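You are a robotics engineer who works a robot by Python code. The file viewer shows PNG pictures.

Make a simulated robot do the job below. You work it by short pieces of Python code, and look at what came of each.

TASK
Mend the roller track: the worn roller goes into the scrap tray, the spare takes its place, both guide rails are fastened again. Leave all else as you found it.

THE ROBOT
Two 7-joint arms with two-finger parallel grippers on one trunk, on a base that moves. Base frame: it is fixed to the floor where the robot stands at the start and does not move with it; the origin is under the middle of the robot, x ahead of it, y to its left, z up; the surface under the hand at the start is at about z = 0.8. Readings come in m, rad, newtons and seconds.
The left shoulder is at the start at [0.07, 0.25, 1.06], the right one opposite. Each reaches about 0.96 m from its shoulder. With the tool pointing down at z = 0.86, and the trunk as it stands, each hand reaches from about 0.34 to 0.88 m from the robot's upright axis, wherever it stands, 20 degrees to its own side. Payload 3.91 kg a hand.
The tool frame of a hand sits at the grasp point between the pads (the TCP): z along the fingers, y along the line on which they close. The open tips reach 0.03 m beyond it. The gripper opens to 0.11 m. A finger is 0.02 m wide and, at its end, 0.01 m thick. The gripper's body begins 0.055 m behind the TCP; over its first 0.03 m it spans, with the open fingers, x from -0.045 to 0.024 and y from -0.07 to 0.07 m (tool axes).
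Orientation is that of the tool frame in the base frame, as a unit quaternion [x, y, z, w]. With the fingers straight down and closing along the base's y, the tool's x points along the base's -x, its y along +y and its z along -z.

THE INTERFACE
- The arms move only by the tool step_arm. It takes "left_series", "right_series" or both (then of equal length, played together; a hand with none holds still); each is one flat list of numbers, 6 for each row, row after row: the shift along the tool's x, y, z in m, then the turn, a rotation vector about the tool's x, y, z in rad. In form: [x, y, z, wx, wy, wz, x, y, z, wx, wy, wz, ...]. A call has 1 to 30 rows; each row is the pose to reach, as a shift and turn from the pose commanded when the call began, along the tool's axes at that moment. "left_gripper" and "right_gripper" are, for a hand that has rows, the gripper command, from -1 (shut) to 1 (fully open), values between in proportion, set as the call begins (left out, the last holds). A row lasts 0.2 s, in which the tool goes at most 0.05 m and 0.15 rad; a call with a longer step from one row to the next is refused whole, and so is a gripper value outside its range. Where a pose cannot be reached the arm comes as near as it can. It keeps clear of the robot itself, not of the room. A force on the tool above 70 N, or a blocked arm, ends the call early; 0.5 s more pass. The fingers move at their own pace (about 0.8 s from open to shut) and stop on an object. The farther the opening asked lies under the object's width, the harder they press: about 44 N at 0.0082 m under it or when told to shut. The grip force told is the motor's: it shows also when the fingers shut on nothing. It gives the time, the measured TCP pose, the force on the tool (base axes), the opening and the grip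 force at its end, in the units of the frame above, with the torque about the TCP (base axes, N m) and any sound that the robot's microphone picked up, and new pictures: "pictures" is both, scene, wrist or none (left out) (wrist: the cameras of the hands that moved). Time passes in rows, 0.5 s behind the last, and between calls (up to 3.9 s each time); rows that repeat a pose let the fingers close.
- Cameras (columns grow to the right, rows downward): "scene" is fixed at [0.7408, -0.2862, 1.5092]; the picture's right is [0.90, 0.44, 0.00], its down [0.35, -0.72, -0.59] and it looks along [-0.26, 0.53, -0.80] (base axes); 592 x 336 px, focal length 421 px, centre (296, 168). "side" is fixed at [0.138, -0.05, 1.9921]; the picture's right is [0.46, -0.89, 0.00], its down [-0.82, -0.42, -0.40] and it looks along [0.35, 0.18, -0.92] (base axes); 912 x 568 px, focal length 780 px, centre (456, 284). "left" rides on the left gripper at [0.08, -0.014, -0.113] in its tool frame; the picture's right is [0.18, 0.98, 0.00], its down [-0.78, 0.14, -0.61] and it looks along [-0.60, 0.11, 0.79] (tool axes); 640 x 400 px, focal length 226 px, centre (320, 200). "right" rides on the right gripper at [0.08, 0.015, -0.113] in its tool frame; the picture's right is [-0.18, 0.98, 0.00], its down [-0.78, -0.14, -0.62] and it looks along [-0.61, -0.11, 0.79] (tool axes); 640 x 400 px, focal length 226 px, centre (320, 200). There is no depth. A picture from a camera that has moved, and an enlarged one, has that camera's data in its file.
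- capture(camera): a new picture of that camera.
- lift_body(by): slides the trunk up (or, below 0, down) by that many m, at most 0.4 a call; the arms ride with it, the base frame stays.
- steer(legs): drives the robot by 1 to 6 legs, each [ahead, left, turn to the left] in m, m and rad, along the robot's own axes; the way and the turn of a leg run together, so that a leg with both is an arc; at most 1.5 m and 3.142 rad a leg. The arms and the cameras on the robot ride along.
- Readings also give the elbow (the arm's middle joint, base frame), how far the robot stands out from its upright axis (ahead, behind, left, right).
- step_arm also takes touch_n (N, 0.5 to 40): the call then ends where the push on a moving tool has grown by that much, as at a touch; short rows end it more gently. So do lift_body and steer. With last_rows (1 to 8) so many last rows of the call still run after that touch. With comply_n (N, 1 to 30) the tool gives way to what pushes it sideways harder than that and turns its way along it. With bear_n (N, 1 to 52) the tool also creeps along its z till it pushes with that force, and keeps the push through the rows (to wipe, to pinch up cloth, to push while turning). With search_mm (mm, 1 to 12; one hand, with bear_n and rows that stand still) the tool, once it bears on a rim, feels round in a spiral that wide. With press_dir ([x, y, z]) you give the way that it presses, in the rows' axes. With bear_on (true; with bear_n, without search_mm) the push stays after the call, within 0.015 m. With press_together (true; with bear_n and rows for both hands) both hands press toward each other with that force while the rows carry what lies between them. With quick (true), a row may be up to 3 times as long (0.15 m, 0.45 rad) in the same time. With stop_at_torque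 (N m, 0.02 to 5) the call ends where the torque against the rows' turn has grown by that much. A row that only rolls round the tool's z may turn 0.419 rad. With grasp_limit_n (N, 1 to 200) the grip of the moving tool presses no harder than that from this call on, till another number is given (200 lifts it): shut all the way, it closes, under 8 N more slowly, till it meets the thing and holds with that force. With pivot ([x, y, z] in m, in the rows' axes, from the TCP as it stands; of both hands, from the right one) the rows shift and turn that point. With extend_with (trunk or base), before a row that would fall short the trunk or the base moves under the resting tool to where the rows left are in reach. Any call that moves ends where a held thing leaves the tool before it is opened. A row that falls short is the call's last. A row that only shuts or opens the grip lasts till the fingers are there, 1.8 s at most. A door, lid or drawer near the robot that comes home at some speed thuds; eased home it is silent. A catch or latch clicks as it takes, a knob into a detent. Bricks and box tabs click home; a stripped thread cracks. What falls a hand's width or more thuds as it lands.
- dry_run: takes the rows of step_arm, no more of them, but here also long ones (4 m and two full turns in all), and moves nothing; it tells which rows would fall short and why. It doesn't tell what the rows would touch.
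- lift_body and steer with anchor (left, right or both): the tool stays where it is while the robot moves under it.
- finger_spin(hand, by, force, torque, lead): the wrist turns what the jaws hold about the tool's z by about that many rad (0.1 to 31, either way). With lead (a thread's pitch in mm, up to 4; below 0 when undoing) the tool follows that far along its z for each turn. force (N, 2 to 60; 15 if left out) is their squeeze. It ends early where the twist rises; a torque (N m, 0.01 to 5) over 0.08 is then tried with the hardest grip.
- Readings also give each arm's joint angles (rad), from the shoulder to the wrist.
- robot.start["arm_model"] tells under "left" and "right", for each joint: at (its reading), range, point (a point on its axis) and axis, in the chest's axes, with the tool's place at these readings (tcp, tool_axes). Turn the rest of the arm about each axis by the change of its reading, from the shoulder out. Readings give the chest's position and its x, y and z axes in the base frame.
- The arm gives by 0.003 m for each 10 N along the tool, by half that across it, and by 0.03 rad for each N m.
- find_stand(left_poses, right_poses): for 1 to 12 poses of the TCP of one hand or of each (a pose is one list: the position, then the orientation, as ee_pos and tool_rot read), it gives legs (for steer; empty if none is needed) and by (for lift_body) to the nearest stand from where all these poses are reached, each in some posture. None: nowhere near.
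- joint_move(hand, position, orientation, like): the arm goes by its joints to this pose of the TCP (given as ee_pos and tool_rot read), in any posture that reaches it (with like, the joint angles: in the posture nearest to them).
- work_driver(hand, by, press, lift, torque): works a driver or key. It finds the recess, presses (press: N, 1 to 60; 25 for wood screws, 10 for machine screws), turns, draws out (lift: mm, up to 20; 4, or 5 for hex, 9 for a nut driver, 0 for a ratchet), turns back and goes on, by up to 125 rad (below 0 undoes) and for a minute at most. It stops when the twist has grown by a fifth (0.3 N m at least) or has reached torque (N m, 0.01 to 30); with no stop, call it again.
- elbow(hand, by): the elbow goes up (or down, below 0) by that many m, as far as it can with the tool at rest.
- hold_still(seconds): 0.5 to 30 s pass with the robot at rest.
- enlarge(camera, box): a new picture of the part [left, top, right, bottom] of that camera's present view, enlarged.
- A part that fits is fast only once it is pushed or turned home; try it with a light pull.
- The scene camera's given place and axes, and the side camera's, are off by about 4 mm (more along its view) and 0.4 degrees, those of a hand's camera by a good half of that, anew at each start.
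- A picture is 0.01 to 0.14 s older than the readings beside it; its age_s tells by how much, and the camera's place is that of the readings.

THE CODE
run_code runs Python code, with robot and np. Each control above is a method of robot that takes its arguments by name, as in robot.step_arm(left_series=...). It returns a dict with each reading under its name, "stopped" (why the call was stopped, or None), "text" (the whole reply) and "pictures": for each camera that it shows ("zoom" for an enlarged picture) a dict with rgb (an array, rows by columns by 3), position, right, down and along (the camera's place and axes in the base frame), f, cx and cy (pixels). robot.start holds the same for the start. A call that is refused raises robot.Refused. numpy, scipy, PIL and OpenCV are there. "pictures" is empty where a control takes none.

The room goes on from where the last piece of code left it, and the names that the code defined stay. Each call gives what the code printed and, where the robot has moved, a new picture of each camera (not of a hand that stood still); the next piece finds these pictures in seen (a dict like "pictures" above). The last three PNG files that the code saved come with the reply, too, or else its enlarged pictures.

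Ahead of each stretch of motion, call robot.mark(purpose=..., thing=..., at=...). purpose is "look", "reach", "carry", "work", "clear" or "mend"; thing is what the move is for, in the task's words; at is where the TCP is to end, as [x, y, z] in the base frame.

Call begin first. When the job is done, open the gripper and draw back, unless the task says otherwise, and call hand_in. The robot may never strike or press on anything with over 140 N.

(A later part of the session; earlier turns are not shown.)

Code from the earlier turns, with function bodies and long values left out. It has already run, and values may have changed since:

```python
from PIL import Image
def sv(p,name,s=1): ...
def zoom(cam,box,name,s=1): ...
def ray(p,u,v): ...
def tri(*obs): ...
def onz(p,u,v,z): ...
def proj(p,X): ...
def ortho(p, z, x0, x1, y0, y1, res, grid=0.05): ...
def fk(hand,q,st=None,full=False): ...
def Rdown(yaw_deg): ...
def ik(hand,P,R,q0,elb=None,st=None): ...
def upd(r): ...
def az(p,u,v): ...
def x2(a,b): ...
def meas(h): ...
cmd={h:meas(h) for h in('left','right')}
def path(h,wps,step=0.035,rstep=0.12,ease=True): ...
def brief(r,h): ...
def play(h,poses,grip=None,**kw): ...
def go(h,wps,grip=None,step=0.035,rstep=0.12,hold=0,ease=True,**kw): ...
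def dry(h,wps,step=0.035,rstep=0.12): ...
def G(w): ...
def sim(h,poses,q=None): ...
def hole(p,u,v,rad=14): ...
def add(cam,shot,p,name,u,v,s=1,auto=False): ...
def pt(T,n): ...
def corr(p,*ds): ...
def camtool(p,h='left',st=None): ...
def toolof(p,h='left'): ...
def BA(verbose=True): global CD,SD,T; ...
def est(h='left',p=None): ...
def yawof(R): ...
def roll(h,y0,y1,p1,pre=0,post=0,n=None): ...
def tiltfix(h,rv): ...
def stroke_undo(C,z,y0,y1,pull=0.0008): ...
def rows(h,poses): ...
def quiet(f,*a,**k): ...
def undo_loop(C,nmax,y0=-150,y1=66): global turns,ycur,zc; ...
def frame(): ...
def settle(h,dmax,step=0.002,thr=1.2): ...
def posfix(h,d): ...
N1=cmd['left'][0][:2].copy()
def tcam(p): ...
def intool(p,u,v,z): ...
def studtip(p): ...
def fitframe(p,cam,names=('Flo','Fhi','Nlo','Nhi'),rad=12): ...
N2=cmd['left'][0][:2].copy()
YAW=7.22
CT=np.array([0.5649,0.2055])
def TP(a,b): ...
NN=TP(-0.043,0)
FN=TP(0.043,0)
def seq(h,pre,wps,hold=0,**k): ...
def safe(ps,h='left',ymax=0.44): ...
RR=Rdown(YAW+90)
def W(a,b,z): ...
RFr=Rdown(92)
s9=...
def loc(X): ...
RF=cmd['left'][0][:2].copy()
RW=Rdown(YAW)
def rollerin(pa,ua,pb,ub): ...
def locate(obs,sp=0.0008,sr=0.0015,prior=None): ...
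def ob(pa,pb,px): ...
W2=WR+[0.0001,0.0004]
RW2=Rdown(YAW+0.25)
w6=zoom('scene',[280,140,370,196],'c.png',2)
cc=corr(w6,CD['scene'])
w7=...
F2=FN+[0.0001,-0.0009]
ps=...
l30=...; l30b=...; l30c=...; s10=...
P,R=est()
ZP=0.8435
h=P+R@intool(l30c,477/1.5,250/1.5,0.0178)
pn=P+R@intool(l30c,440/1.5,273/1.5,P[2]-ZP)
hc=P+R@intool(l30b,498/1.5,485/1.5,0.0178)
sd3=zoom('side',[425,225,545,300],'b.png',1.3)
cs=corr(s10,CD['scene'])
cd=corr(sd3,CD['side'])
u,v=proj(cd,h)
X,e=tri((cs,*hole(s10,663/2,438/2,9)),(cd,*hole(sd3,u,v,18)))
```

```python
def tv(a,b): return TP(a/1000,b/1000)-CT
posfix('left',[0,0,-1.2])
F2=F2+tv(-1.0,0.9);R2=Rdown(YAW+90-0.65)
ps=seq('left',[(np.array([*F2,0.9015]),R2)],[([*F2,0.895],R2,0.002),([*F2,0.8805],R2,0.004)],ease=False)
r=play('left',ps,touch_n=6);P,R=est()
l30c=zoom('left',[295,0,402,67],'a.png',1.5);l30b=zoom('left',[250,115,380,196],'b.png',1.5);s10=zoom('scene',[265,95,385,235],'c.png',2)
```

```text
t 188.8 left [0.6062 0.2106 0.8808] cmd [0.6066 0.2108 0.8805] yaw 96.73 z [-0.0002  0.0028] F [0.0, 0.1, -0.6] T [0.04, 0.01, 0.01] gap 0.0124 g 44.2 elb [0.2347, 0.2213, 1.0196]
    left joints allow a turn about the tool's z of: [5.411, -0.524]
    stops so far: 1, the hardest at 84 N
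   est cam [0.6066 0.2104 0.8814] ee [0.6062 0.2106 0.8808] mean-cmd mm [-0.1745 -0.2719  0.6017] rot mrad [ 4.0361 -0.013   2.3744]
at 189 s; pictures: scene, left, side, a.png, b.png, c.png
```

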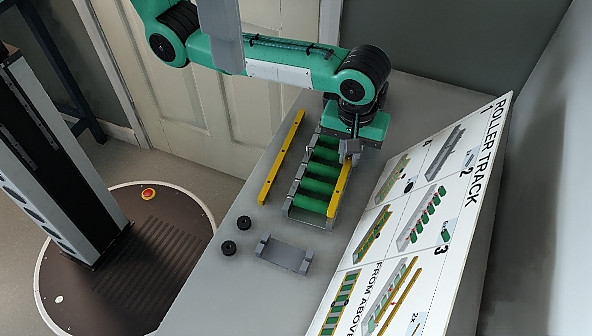

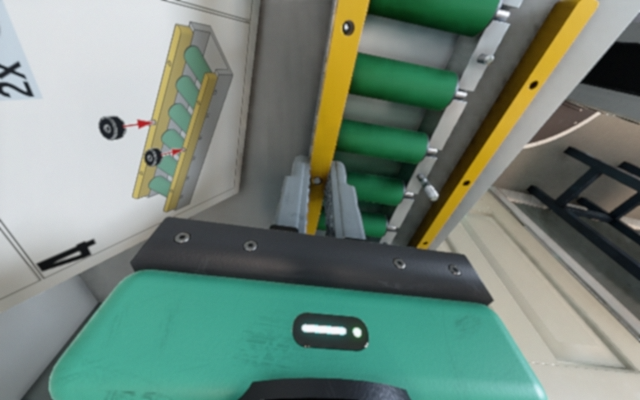

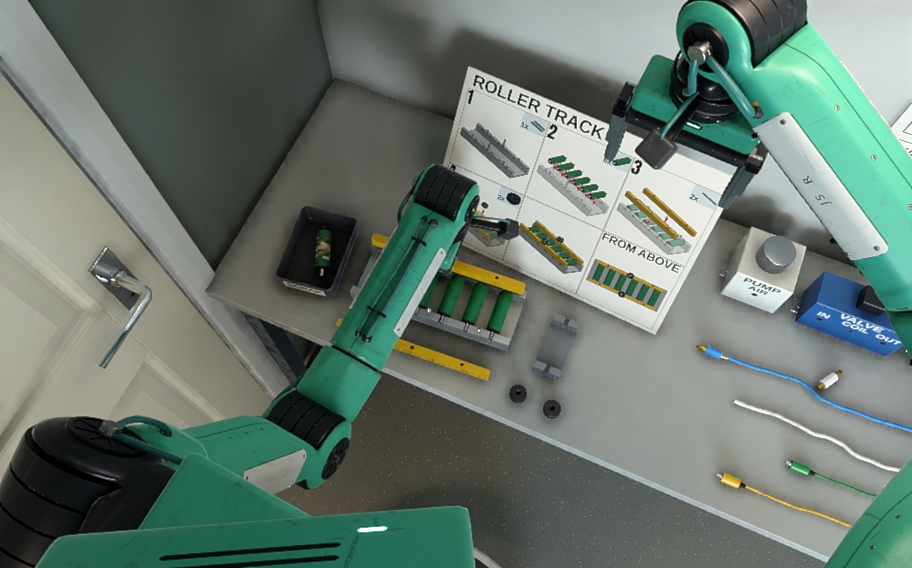

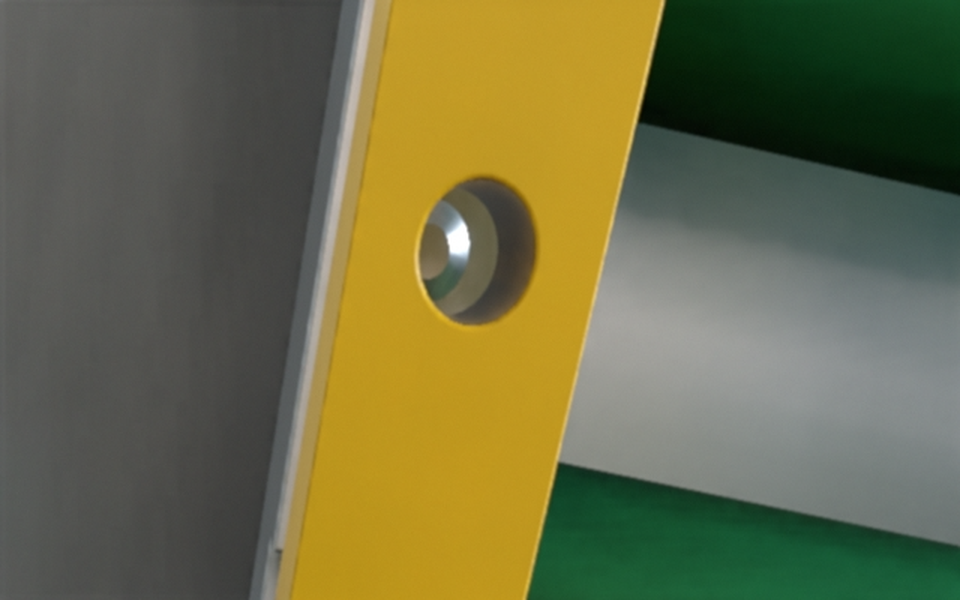

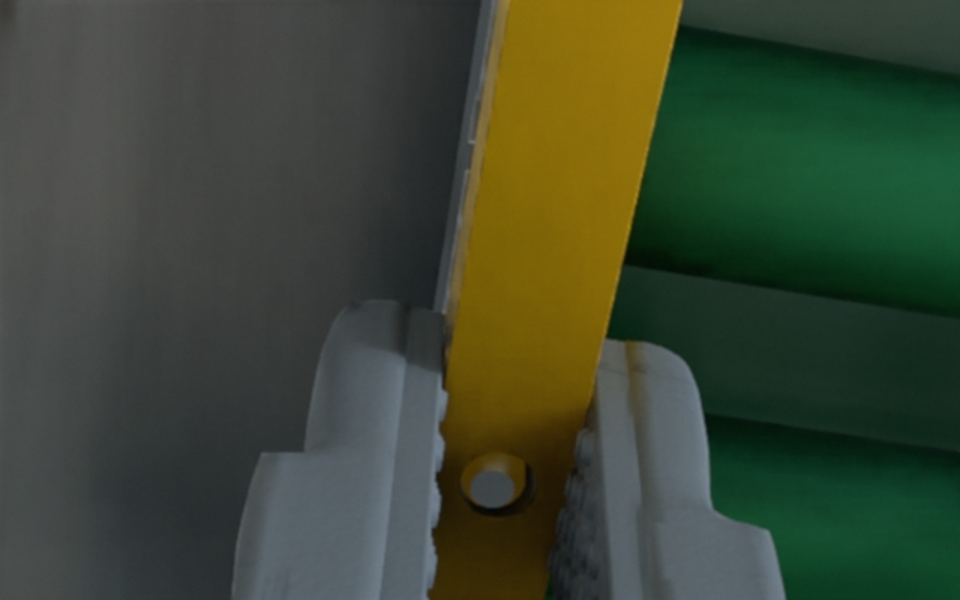

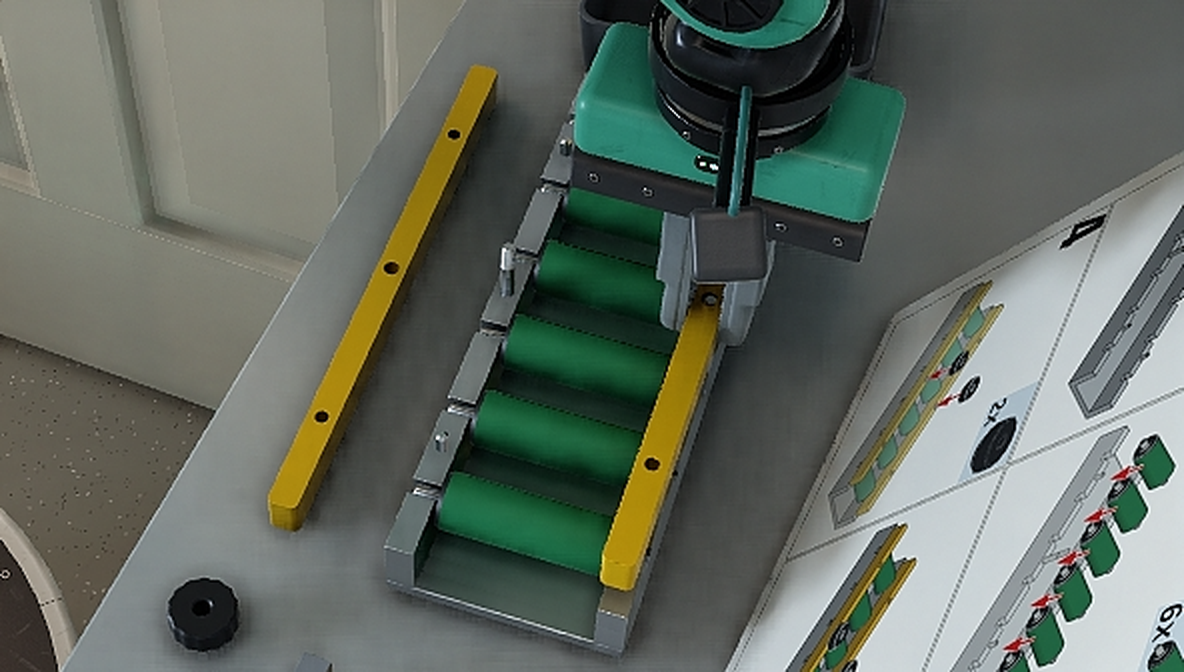

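```python
F2=F2+tv(0.4,0)
r=go('left',[([*F2,0.8675],R2)],step=0.003,ease=False,hold=2);est()
l30c=zoom('left',[295,0,402,67],'a.png',1.5);l30b=zoom('left',[250,130,380,211],'b.png',1.5);sv(frame(),'c.png',2)
```

```text
t 190.3 left [0.6075 0.21   0.869 ] cmd [0.607  0.2108 0.8675] yaw 96.81 z [-0.0027 -0.003 ] F [-3.5, 0.8, 4.2] T [-0.13, 0.09, 0.06] gap 0.0124 g 43.7 elb [0.2389, 0.2248, 1.0199]
    left_mean force: [-3.18, 1.79, 4.36]
    right_mean force: [-0.01, 0.16, 0.01]
    left joints allow a turn about the tool's z of: [5.411, -0.698]
    stops so far: 1, the hardest at 84 N
   est cam [0.6082 0.2101 0.8694] ee [0.6075 0.21   0.869 ] mean-cmd mm [ 0.9137 -0.756   1.6927] rot mrad [-2.1536  3.1935  3.616 ]
Flo [1.2 0.5]  Fhi hidden  Nlo hidden  Nhi hidden
at 190 s; pictures: scene, left, side, a.png, b.png, c.png
```

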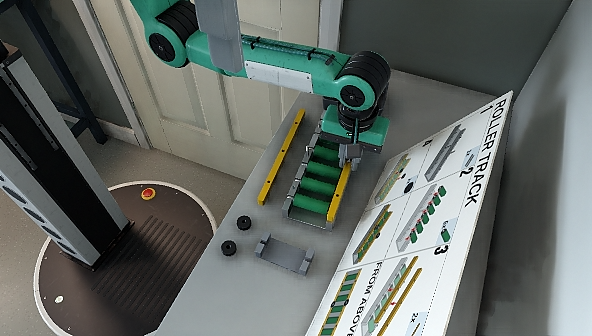

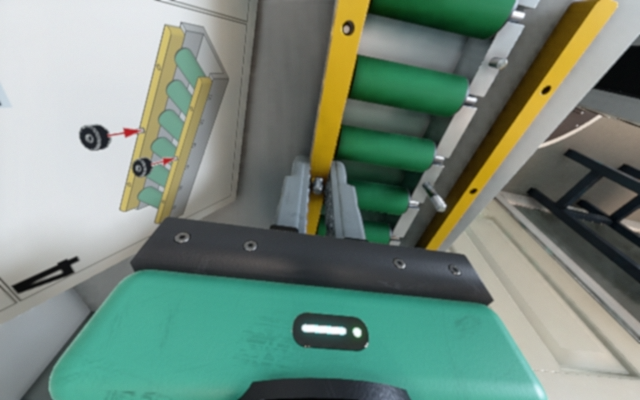

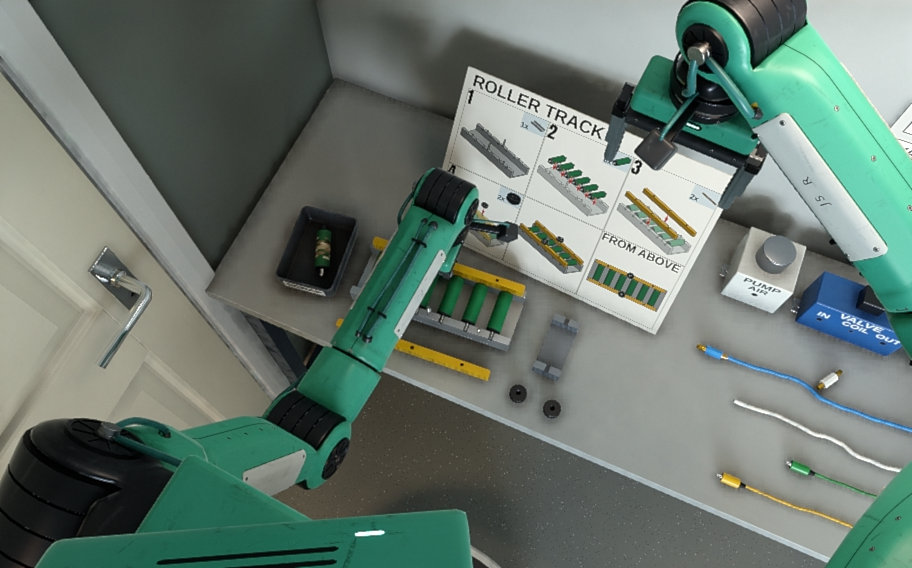

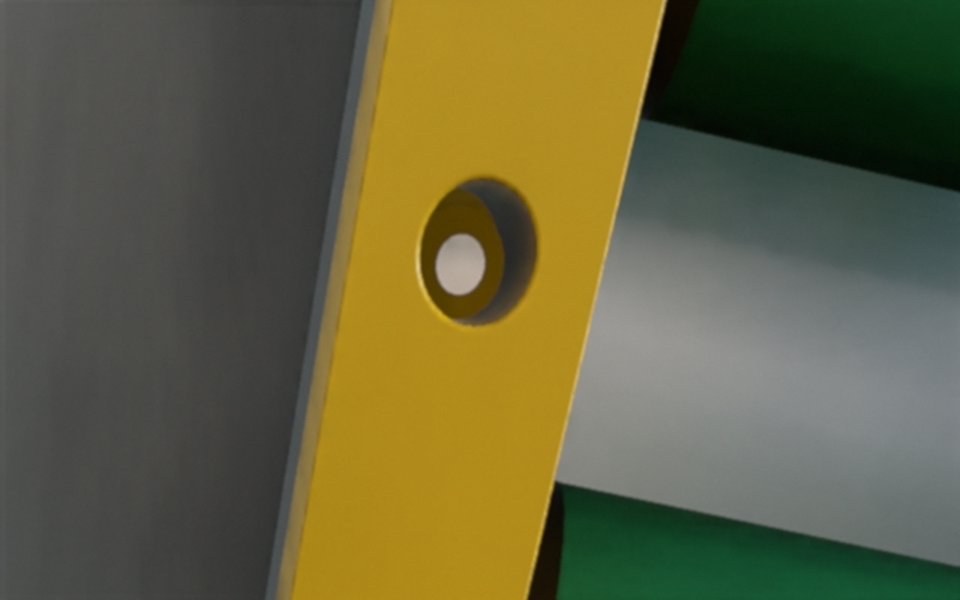

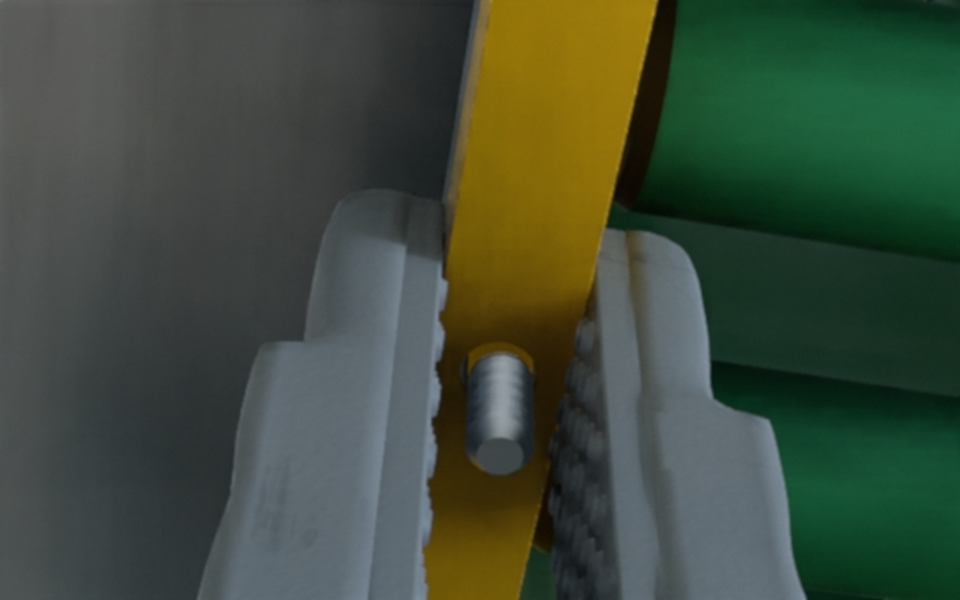

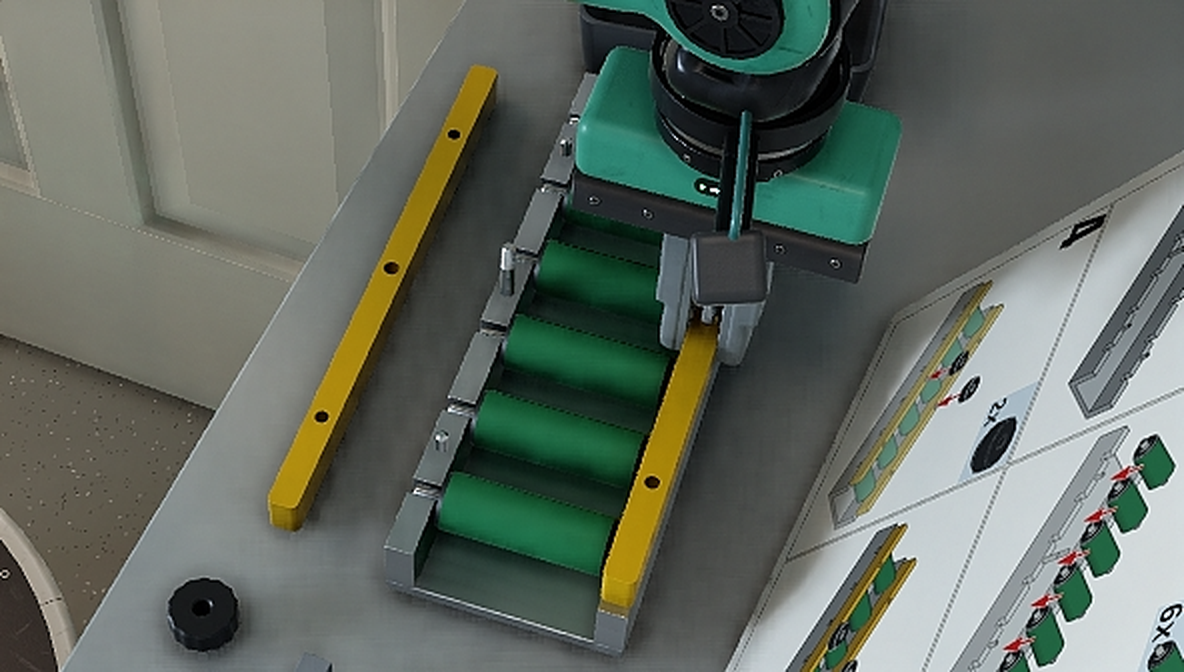

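```python
cs=corr(s10,CD['scene']);Hs=np.array([onz(cs,*hole(s10,u/2,v/2,8),0.8172) for u,v in((321,416),(391,268),(454,134))]);d=Hs[2]-Hs[0]
RN=Hs.mean(0)[:2];yn=np.degrees(np.arctan2(d[1],d[0]));print(Hs,RN,yn);RNr=Rdown(yn)
ps=seq('left',[(np.array([*F2,0.869]),R2)]*3,[([*F2,0.895],R2,0.015),([*(F2-[0.012,0]),0.908],R2,0.025),([0.495,0.202,0.908],RNr),([*(RN+[0.004,0]),0.885],RNr),([*RN,0.86],RNr,0.02),([*RN,0.8362],RNr,0.01)])
if safe(ps):
    robot.mark(purpose='reach',thing='near guide rail',at=[*RN,0.836])
    r=play('left',ps,grip=G(0.028));est()
    if abs(r['left_contact_force'][2])<2:
        r=play('left',[cmd['left']],grip=-1,grasp_limit_n=40);Pg,Rg=est();frame()
        l31=zoom('left',[295,0,402,67],'a.png',1.5);l31b=zoom('left',[250,115,380,196],'b.png',1.5)
```

```text
[[0.4758 0.118  0.8172]
 [0.4653 0.2016 0.8172]
 [0.4549 0.2848 0.8172]] [0.4653 0.2015] 97.14192648771962
14 every row is in reach pred elbow [0.0972 0.2187 0.9877] max y 0.224
t 193.6 left [0.4668 0.2014 0.8371] cmd [0.4653 0.2015 0.8362] yaw 97.29 z [ 0.0017 -0.0041] F [0.2, 0.6, 0.4] T [-0.02, -0.02, 0.01] gap 0.0285 g 0.1 elb [0.0933, 0.2182, 0.9856]
    left joints allow a turn about the tool's z of: [5.76, -0.349]
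    stops so far: 1, the hardest at 84 N
   est cam [0.4664 0.2008 0.8367] ee [0.4668 0.2014 0.8371] mean-cmd mm [ 1.2838 -0.3838  0.6833] rot mrad [-2.8299 -1.1807  2.9943]
t 194.5 left [0.4654 0.2011 0.8356] cmd [0.4653 0.2015 0.8362] yaw 97.29 z [ 0.0017 -0.0041] F [0.3, -0.5, 0.4] T [-0.02, 0.0, -0.01] gap 0.0124 g 44.5 elb [0.0959, 0.217, 0.9852]
    left_mean force: [0.11, 0.05, 0.1]
    right_mean force: [-0.07, 0.06, 0.05]
    left joints allow a turn about the tool's z of: [5.76, -0.349]
    stops so far: 1, the hardest at 84 N
   est cam [0.4661 0.2006 0.8363] ee [0.4654 0.2011 0.8356] mean-cmd mm [ 0.4045 -0.597  -0.2534] rot mrad [-3.5125 -0.5256  2.4159]
Flo [1.2 0.5]  Fhi [0.4 0.6]  Nlo hidden  Nhi hidden
at 195 s; pictures: scene, left, side, a.png, b.png
```

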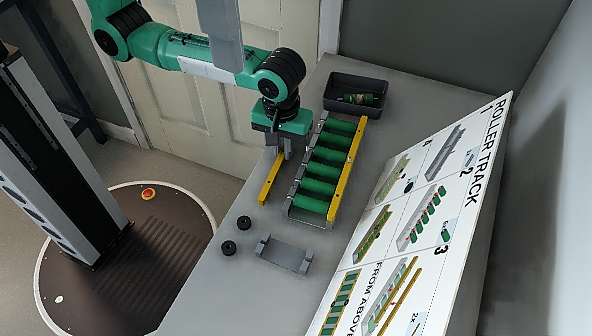

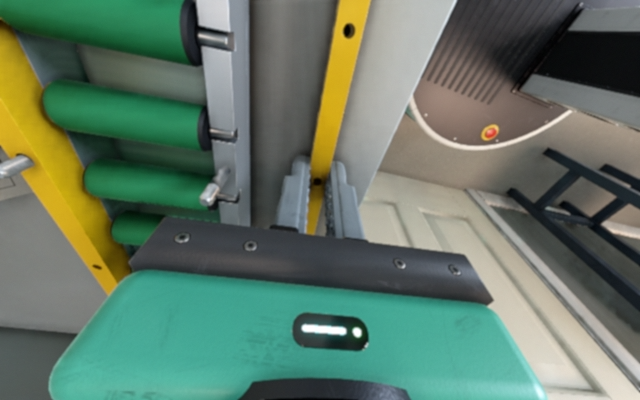

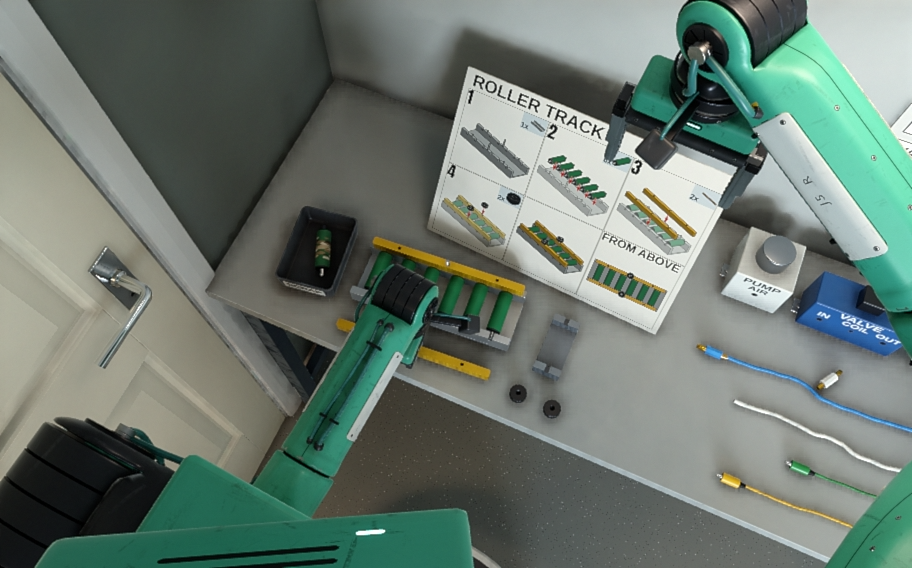

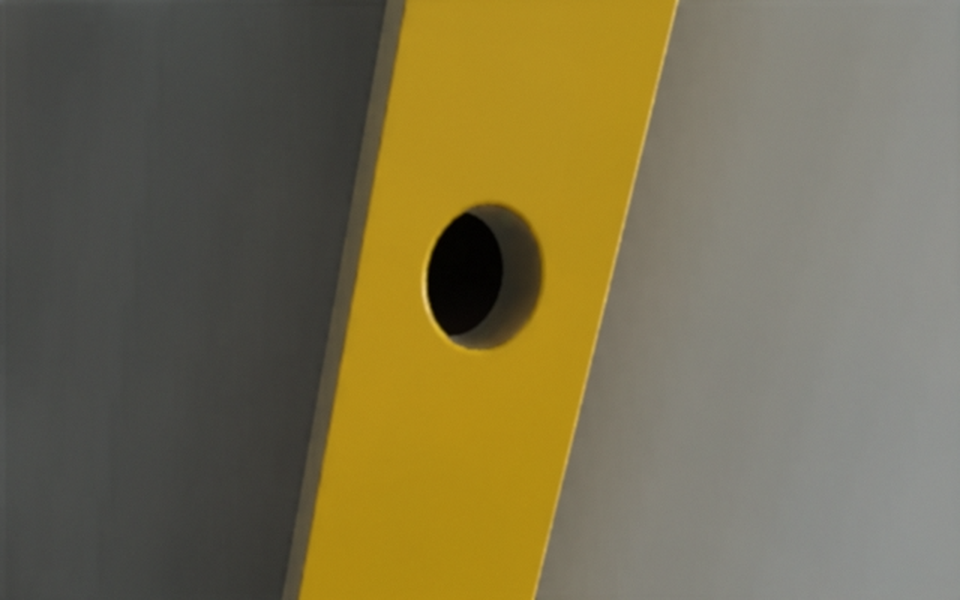

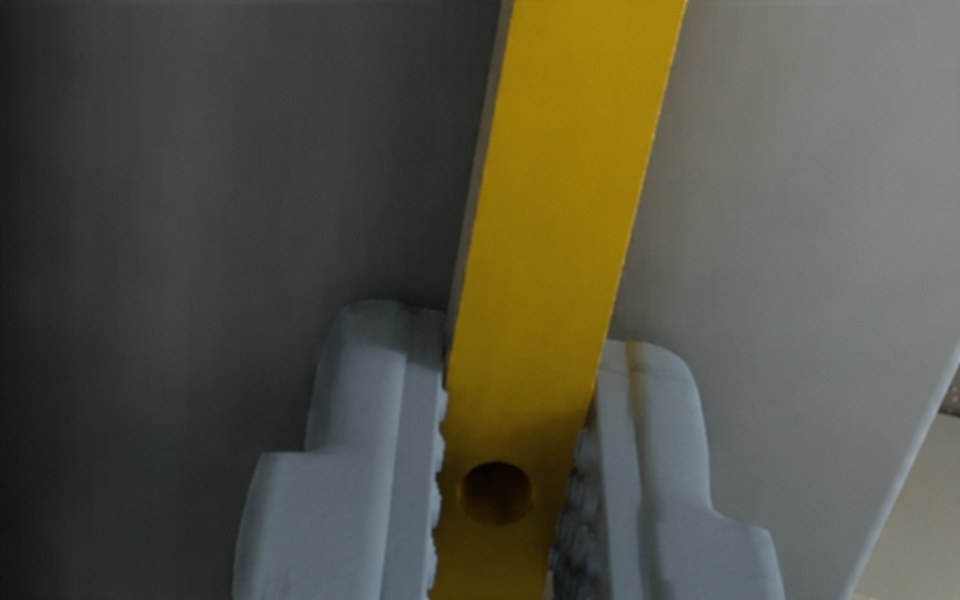

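```python
hm=intool(l31b,497/1.5,493/1.5,0.018);hl=intool(l31,483/1.5,277/1.5,0.018);print(hm,hl)
posfix('left',[0.4,-0.3,0]);tiltfix('left',[0,0,2.5])
R3=Rdown(YAW+90-0.1);N3=NN-(R3@hm)[:2];print(N3)
robot.mark(purpose='carry',thing='near guide rail',at=[*N3,0.870])
g=cmd['left'][0]
ps=seq('left',[],[([g[0],g[1],0.85],RNr,0.01),([g[0]+0.002,g[1],0.885],RNr,0.025),([0.485,0.2,0.908],R3,0.025),([*(N3-[0.006,0]),0.911],R3,0.025),([*N3,0.903],R3,0.007)])
if safe(ps):
    r=play('left',ps);P,R=est()
    l32=zoom('left',[295,0,402,67],'a.png',1.5);s11=zoom('scene',[265,95,385,235],'b.png',2);sd4=zoom('side',[400,280,520,355],'c.png',1.3)
    cs=corr(s11,CD['scene']);cd=corr(sd4,CD['side']);h=P+R@hl
    X,e=tri((cs,*hole(s11,*proj(cs,h),9)),(cd,*hole(sd4,*proj(cd,h),18)));print('lo by fixed cams',loc(X),X[2],e,'by hand',loc(h))
    print('mid by scene',loc(onz(cs,*hole(s11,*proj(cs,P+R@hm),5),X[2])),'by hand',loc(P+R@hm))
```

```text
[-0.0024  0.0001  0.018 ] [0.082  0.0001 0.018 ]
[0.5226 0.1977]
8 every row is in reach pred elbow [0.1647 0.2147 0.9987] max y 0.219
t 196.6 left [0.5224 0.1978 0.9034] cmd [0.5226 0.1977 0.903 ] yaw 97.29 z [0.0013 0.0015] F [0.0, 0.9, 0.0] T [-0.01, -0.01, 0.04] gap 0.0124 g 44.3 elb [0.1607, 0.2147, 0.9978]
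    left joints allow a turn about the tool's z of: [5.76, -0.349]
    stops so far: 1, the hardest at 84 N
   est cam [0.5233 0.1969 0.9038] ee [0.5224 0.1978 0.9034] mean-cmd mm [ 0.2314 -0.3231  0.5957] rot mrad [ 2.3078 -1.7009  2.8944]
lo by fixed cams [-42.6 -85.8] 0.886 [0.0001, 0.0001] by hand [-42.7 -84.8]
mid by scene [-43.  -1.] by hand [-42.8  -0.3]
at 197 s; pictures: scene, left, side, a.png, b.png, c.png
```

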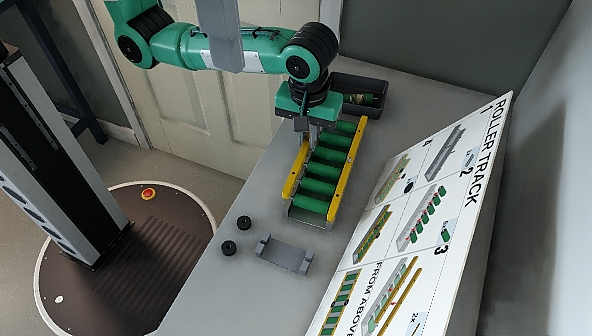

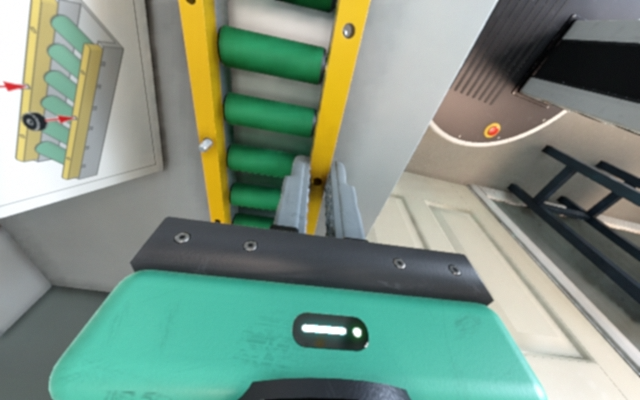

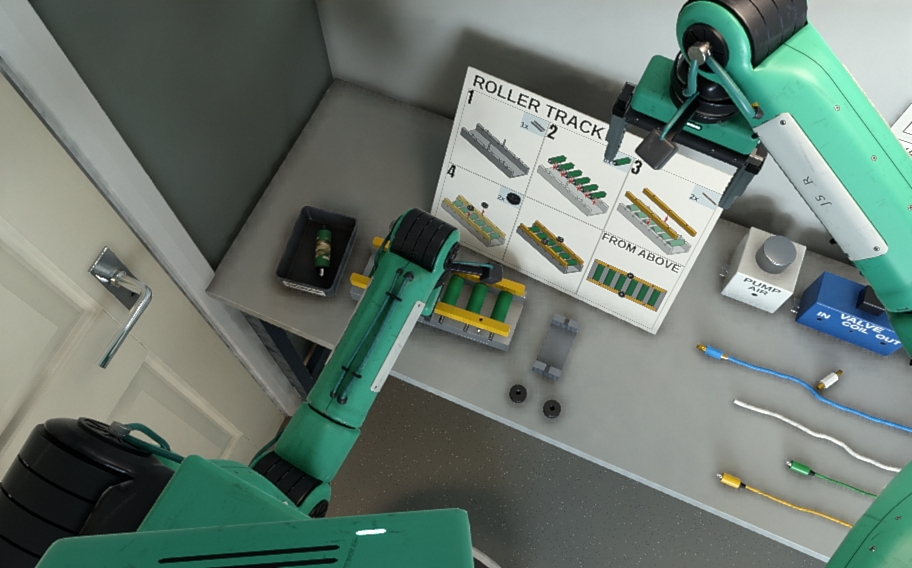

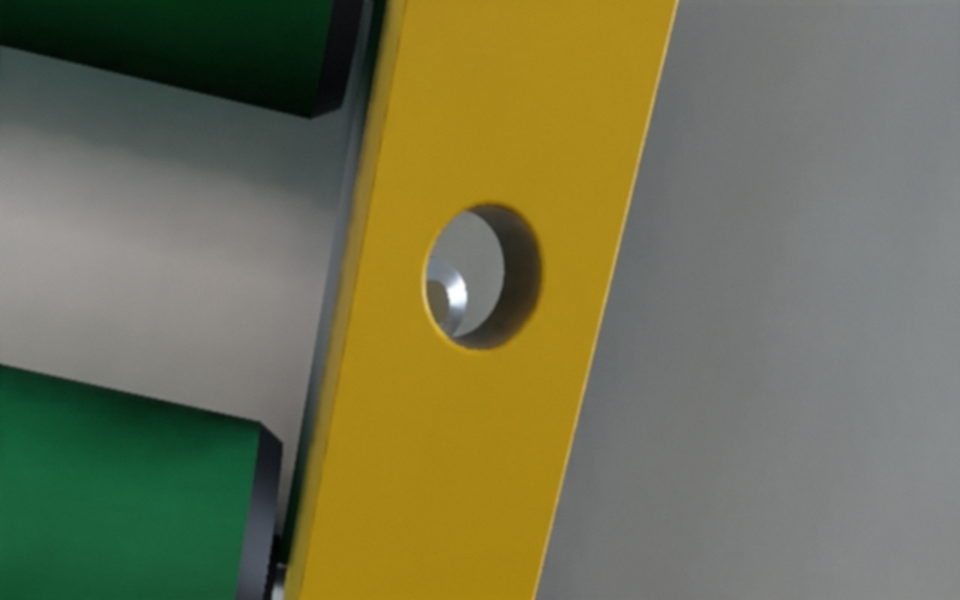

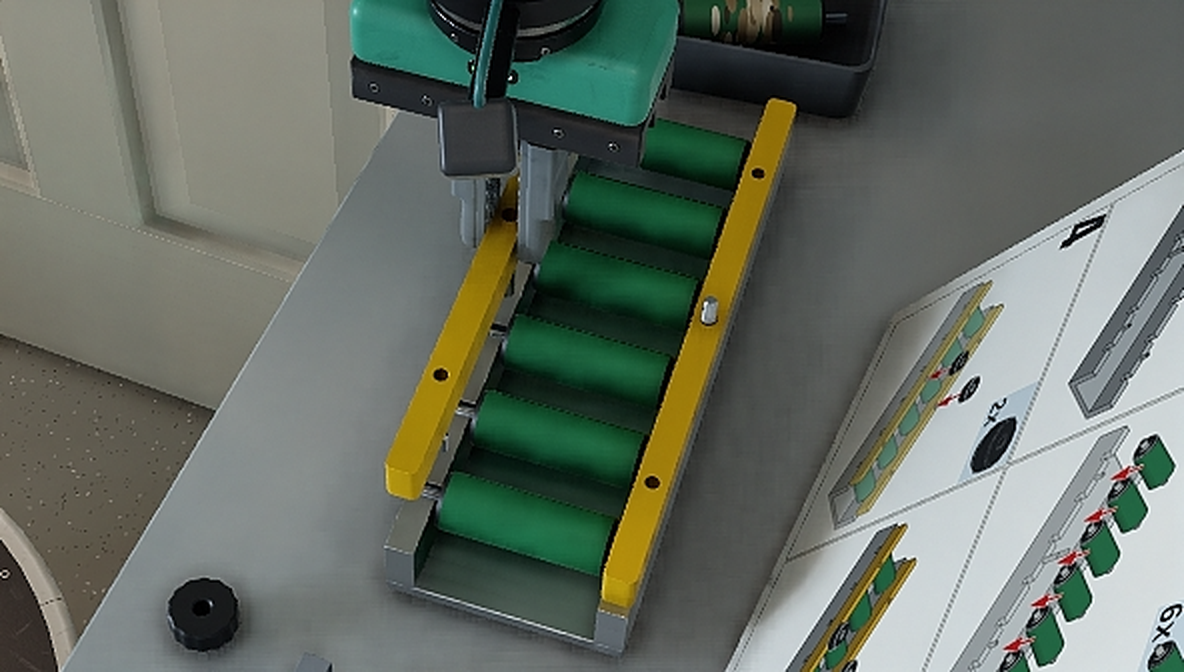

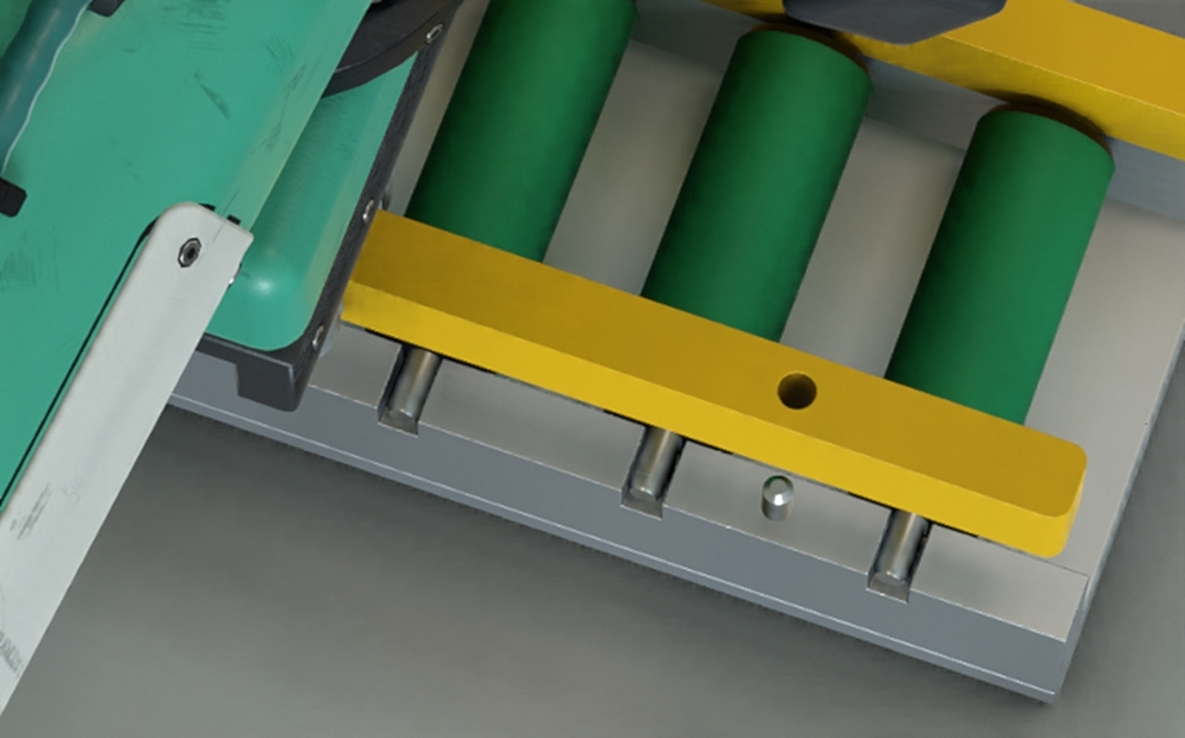

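```python
pn=P+R@intool(l32,430/1.5,302/1.5,P[2]-0.843);print('hole-pin',loc(h)-loc(pn))
N3=N3+tv(-0.2,1.3)
ps=seq('left',[(np.array([*N3,0.902]),R3)],[([*N3,0.895],R3,0.002),([*N3,0.8805],R3,0.004),([*N3,0.868],R3,0.0025)],ease=False,hold=2)
r=play('left',ps,touch_n=8);P,R=est()
zoom('left',[295,0,402,67],'a.png',1.5);zoom('left',[250,130,380,211],'b.png',1.5);sv(frame(),'c.png',2)
```

```text
hole-pin [ 1. -2.]
t 199.9 left [0.5226 0.1981 0.8689] cmd [0.5222 0.1989 0.868 ] yaw 97.38 z [ 0.0045 -0.004 ] F [0.0, 1.4, 5.4] T [-0.11, -0.09, 0.03] gap 0.0124 g 44.2 elb [0.1552, 0.2154, 0.996]
    left_mean force: [0.69, 0.98, 4.42]
    right_mean force: [0.2, 0.23, 0.24]
    left joints allow a turn about the tool's z of: [5.76, -0.349]
    stops so far: 1, the hardest at 84 N
   est cam [0.5237 0.1986 0.8693] ee [0.5226 0.1981 0.8689] mean-cmd mm [ 0.9082 -0.6026  1.09  ] rot mrad [-2.7639 -4.3464  3.7108]
Flo [1.3 0.5]  Fhi [0.4 0.6]  Nlo [1.  0.5]  Nhi hidden
at 200 s; pictures: scene, left, side, a.png, b.png, c.png
```

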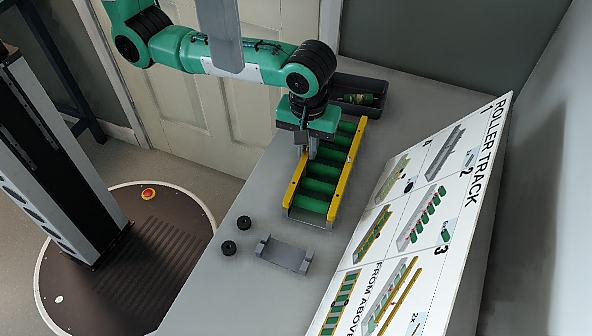

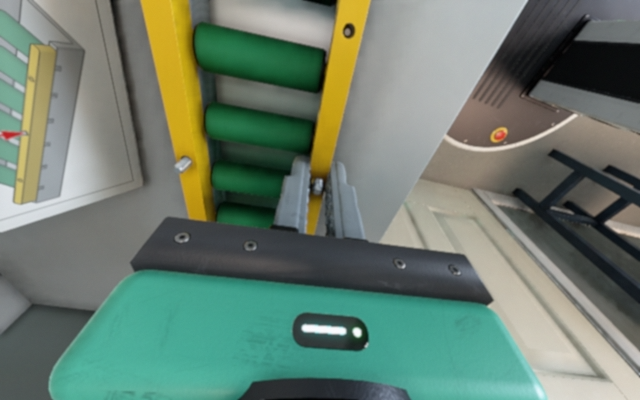

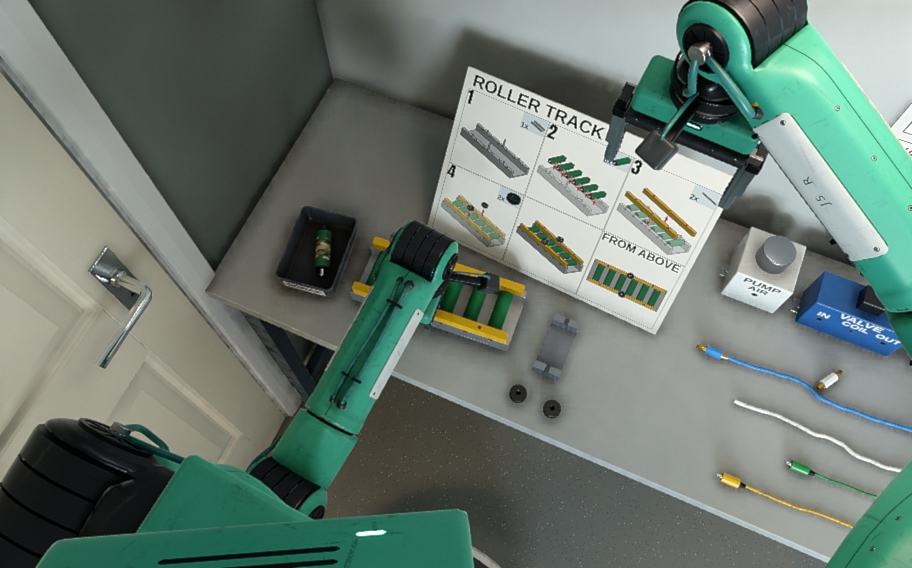

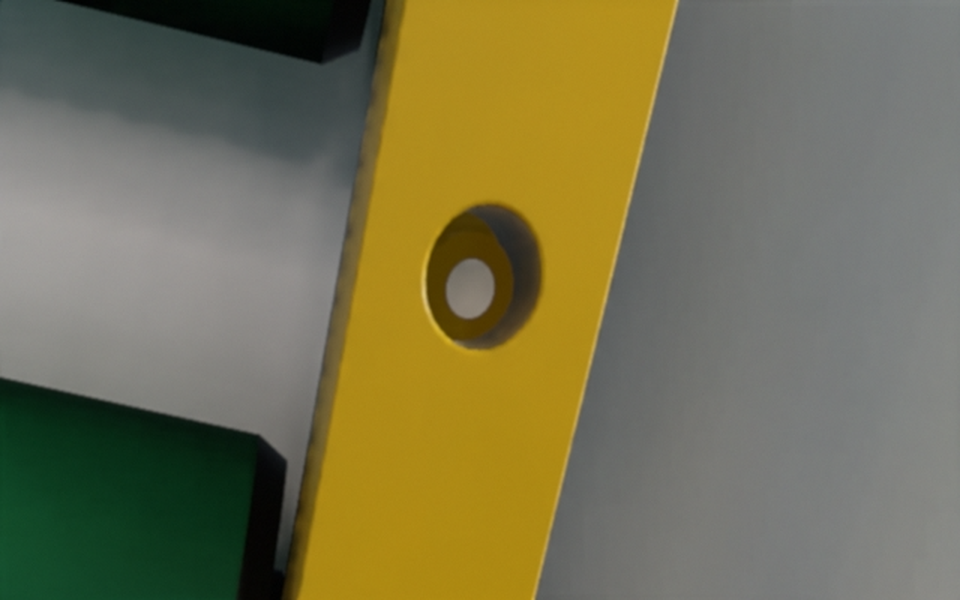

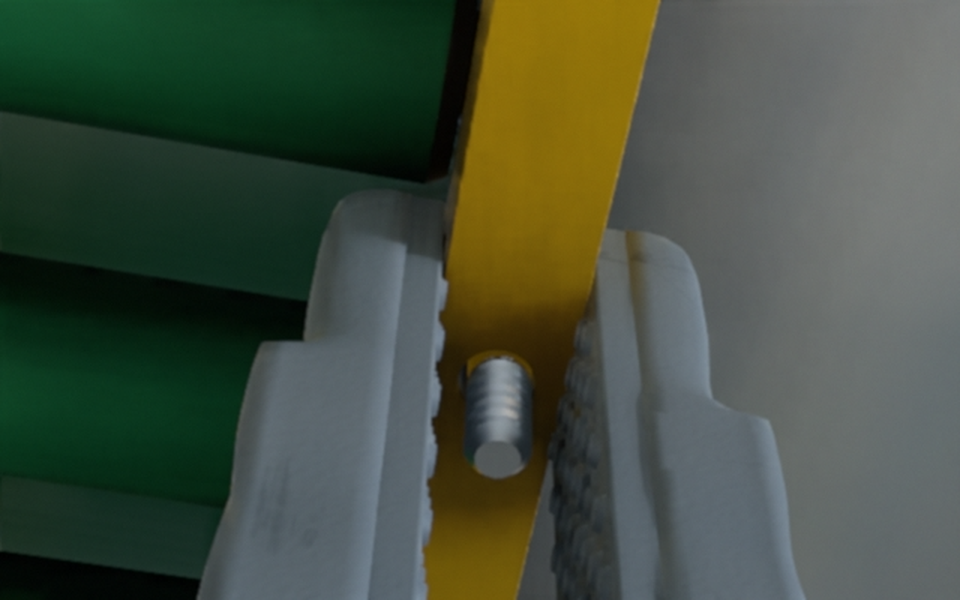

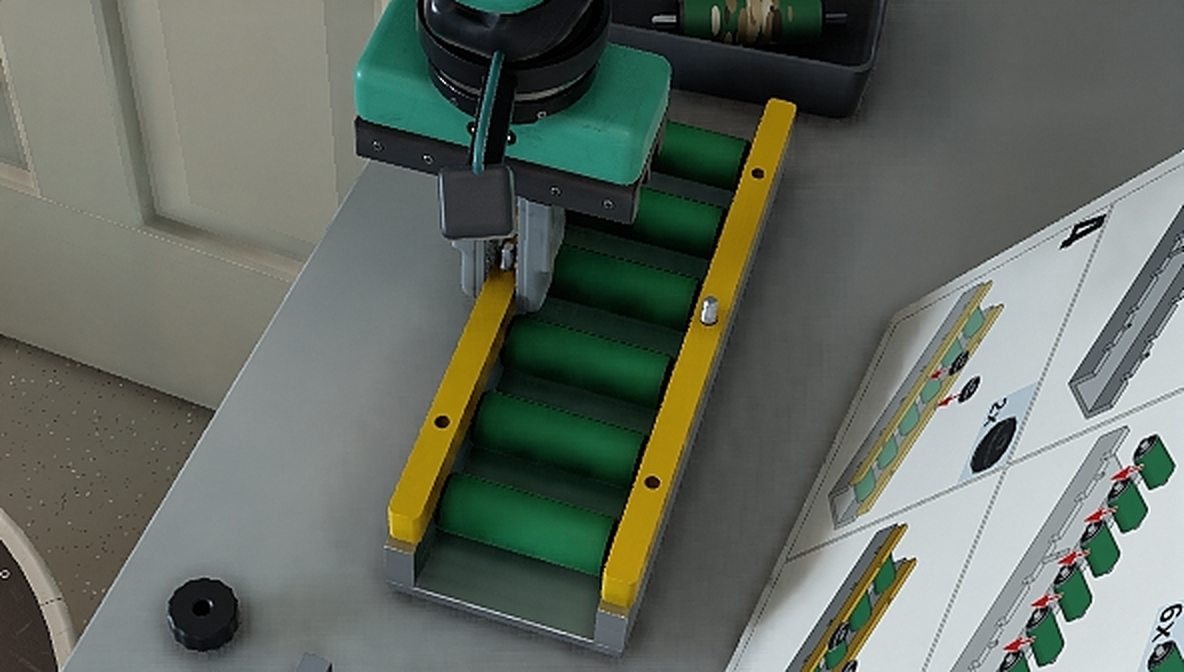

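```python
n1=zoom('side',[485,370,581,430],'c.png',1)
cs=corr(s11,CD['scene']);print(onz(cs,202/2,607/2,0.8147),N2,N1)
posfix('left',[0.4,-0.4,0.2]);tiltfix('left',[0,-1.5,2.5])
R97=Rdown(97);g=cmd['left'][0]
ps=seq('left',[(np.array([g[0],g[1],0.8695]),cmd['left'][1])]*3,[([g[0],g[1],0.895],R97,0.015),([g[0]-0.003,g[1]-0.012,0.906],R97,0.025),([0.484,0.05,0.895],R97),([*N2,0.868],R97,0.025),([*N2,0.85],R97,0.015),([*N2,0.8335],R97,0.008)])
if safe(ps):
    robot.mark(purpose='reach',thing='near thumb nut',at=[*N2,0.8325])
    r=play('left',ps,grip=G(0.038));P,R=est();frame()
    l33=zoom('left',[250,115,380,196],'a.png',1.5)
    Image.fromarray((255*(l33['rgb']/255.)**0.5).astype(np.uint8)).resize((960,600)).save('a.png')
```

```text
[0.476  0.0195 0.8147] [0.477  0.0208] [ 0.4783 -0.0366]
16 every row is in reach pred elbow [0.1229 0.1287 1.0071] max y 0.214
t 203.4 left [0.4761 0.0199 0.8336] cmd [0.477  0.0208 0.8335] yaw 96.81 z [0.0013 0.0015] F [-0.2, -0.9, -0.6] T [-0.01, 0.0, 0.0] gap 0.0384 g 0.0 elb [0.1373, 0.1754, 0.9974]
    left joints allow a turn about the tool's z of: [6.109, 0.0]
    stops so far: 1, the hardest at 84 N
   est cam [0.4766 0.0188 0.8341] ee [0.4761 0.0199 0.8336] mean-cmd mm [-0.6733 -1.4311  0.3377] rot mrad [ 1.8988 -0.7193 -3.8326]
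Flo [1.2 0.5]  Fhi [0.4 0.6]  Nlo [0.1 0.1]  Nhi [-0.3  0.4]
at 203 s; pictures: scene, left, side, c.png, a.png
```

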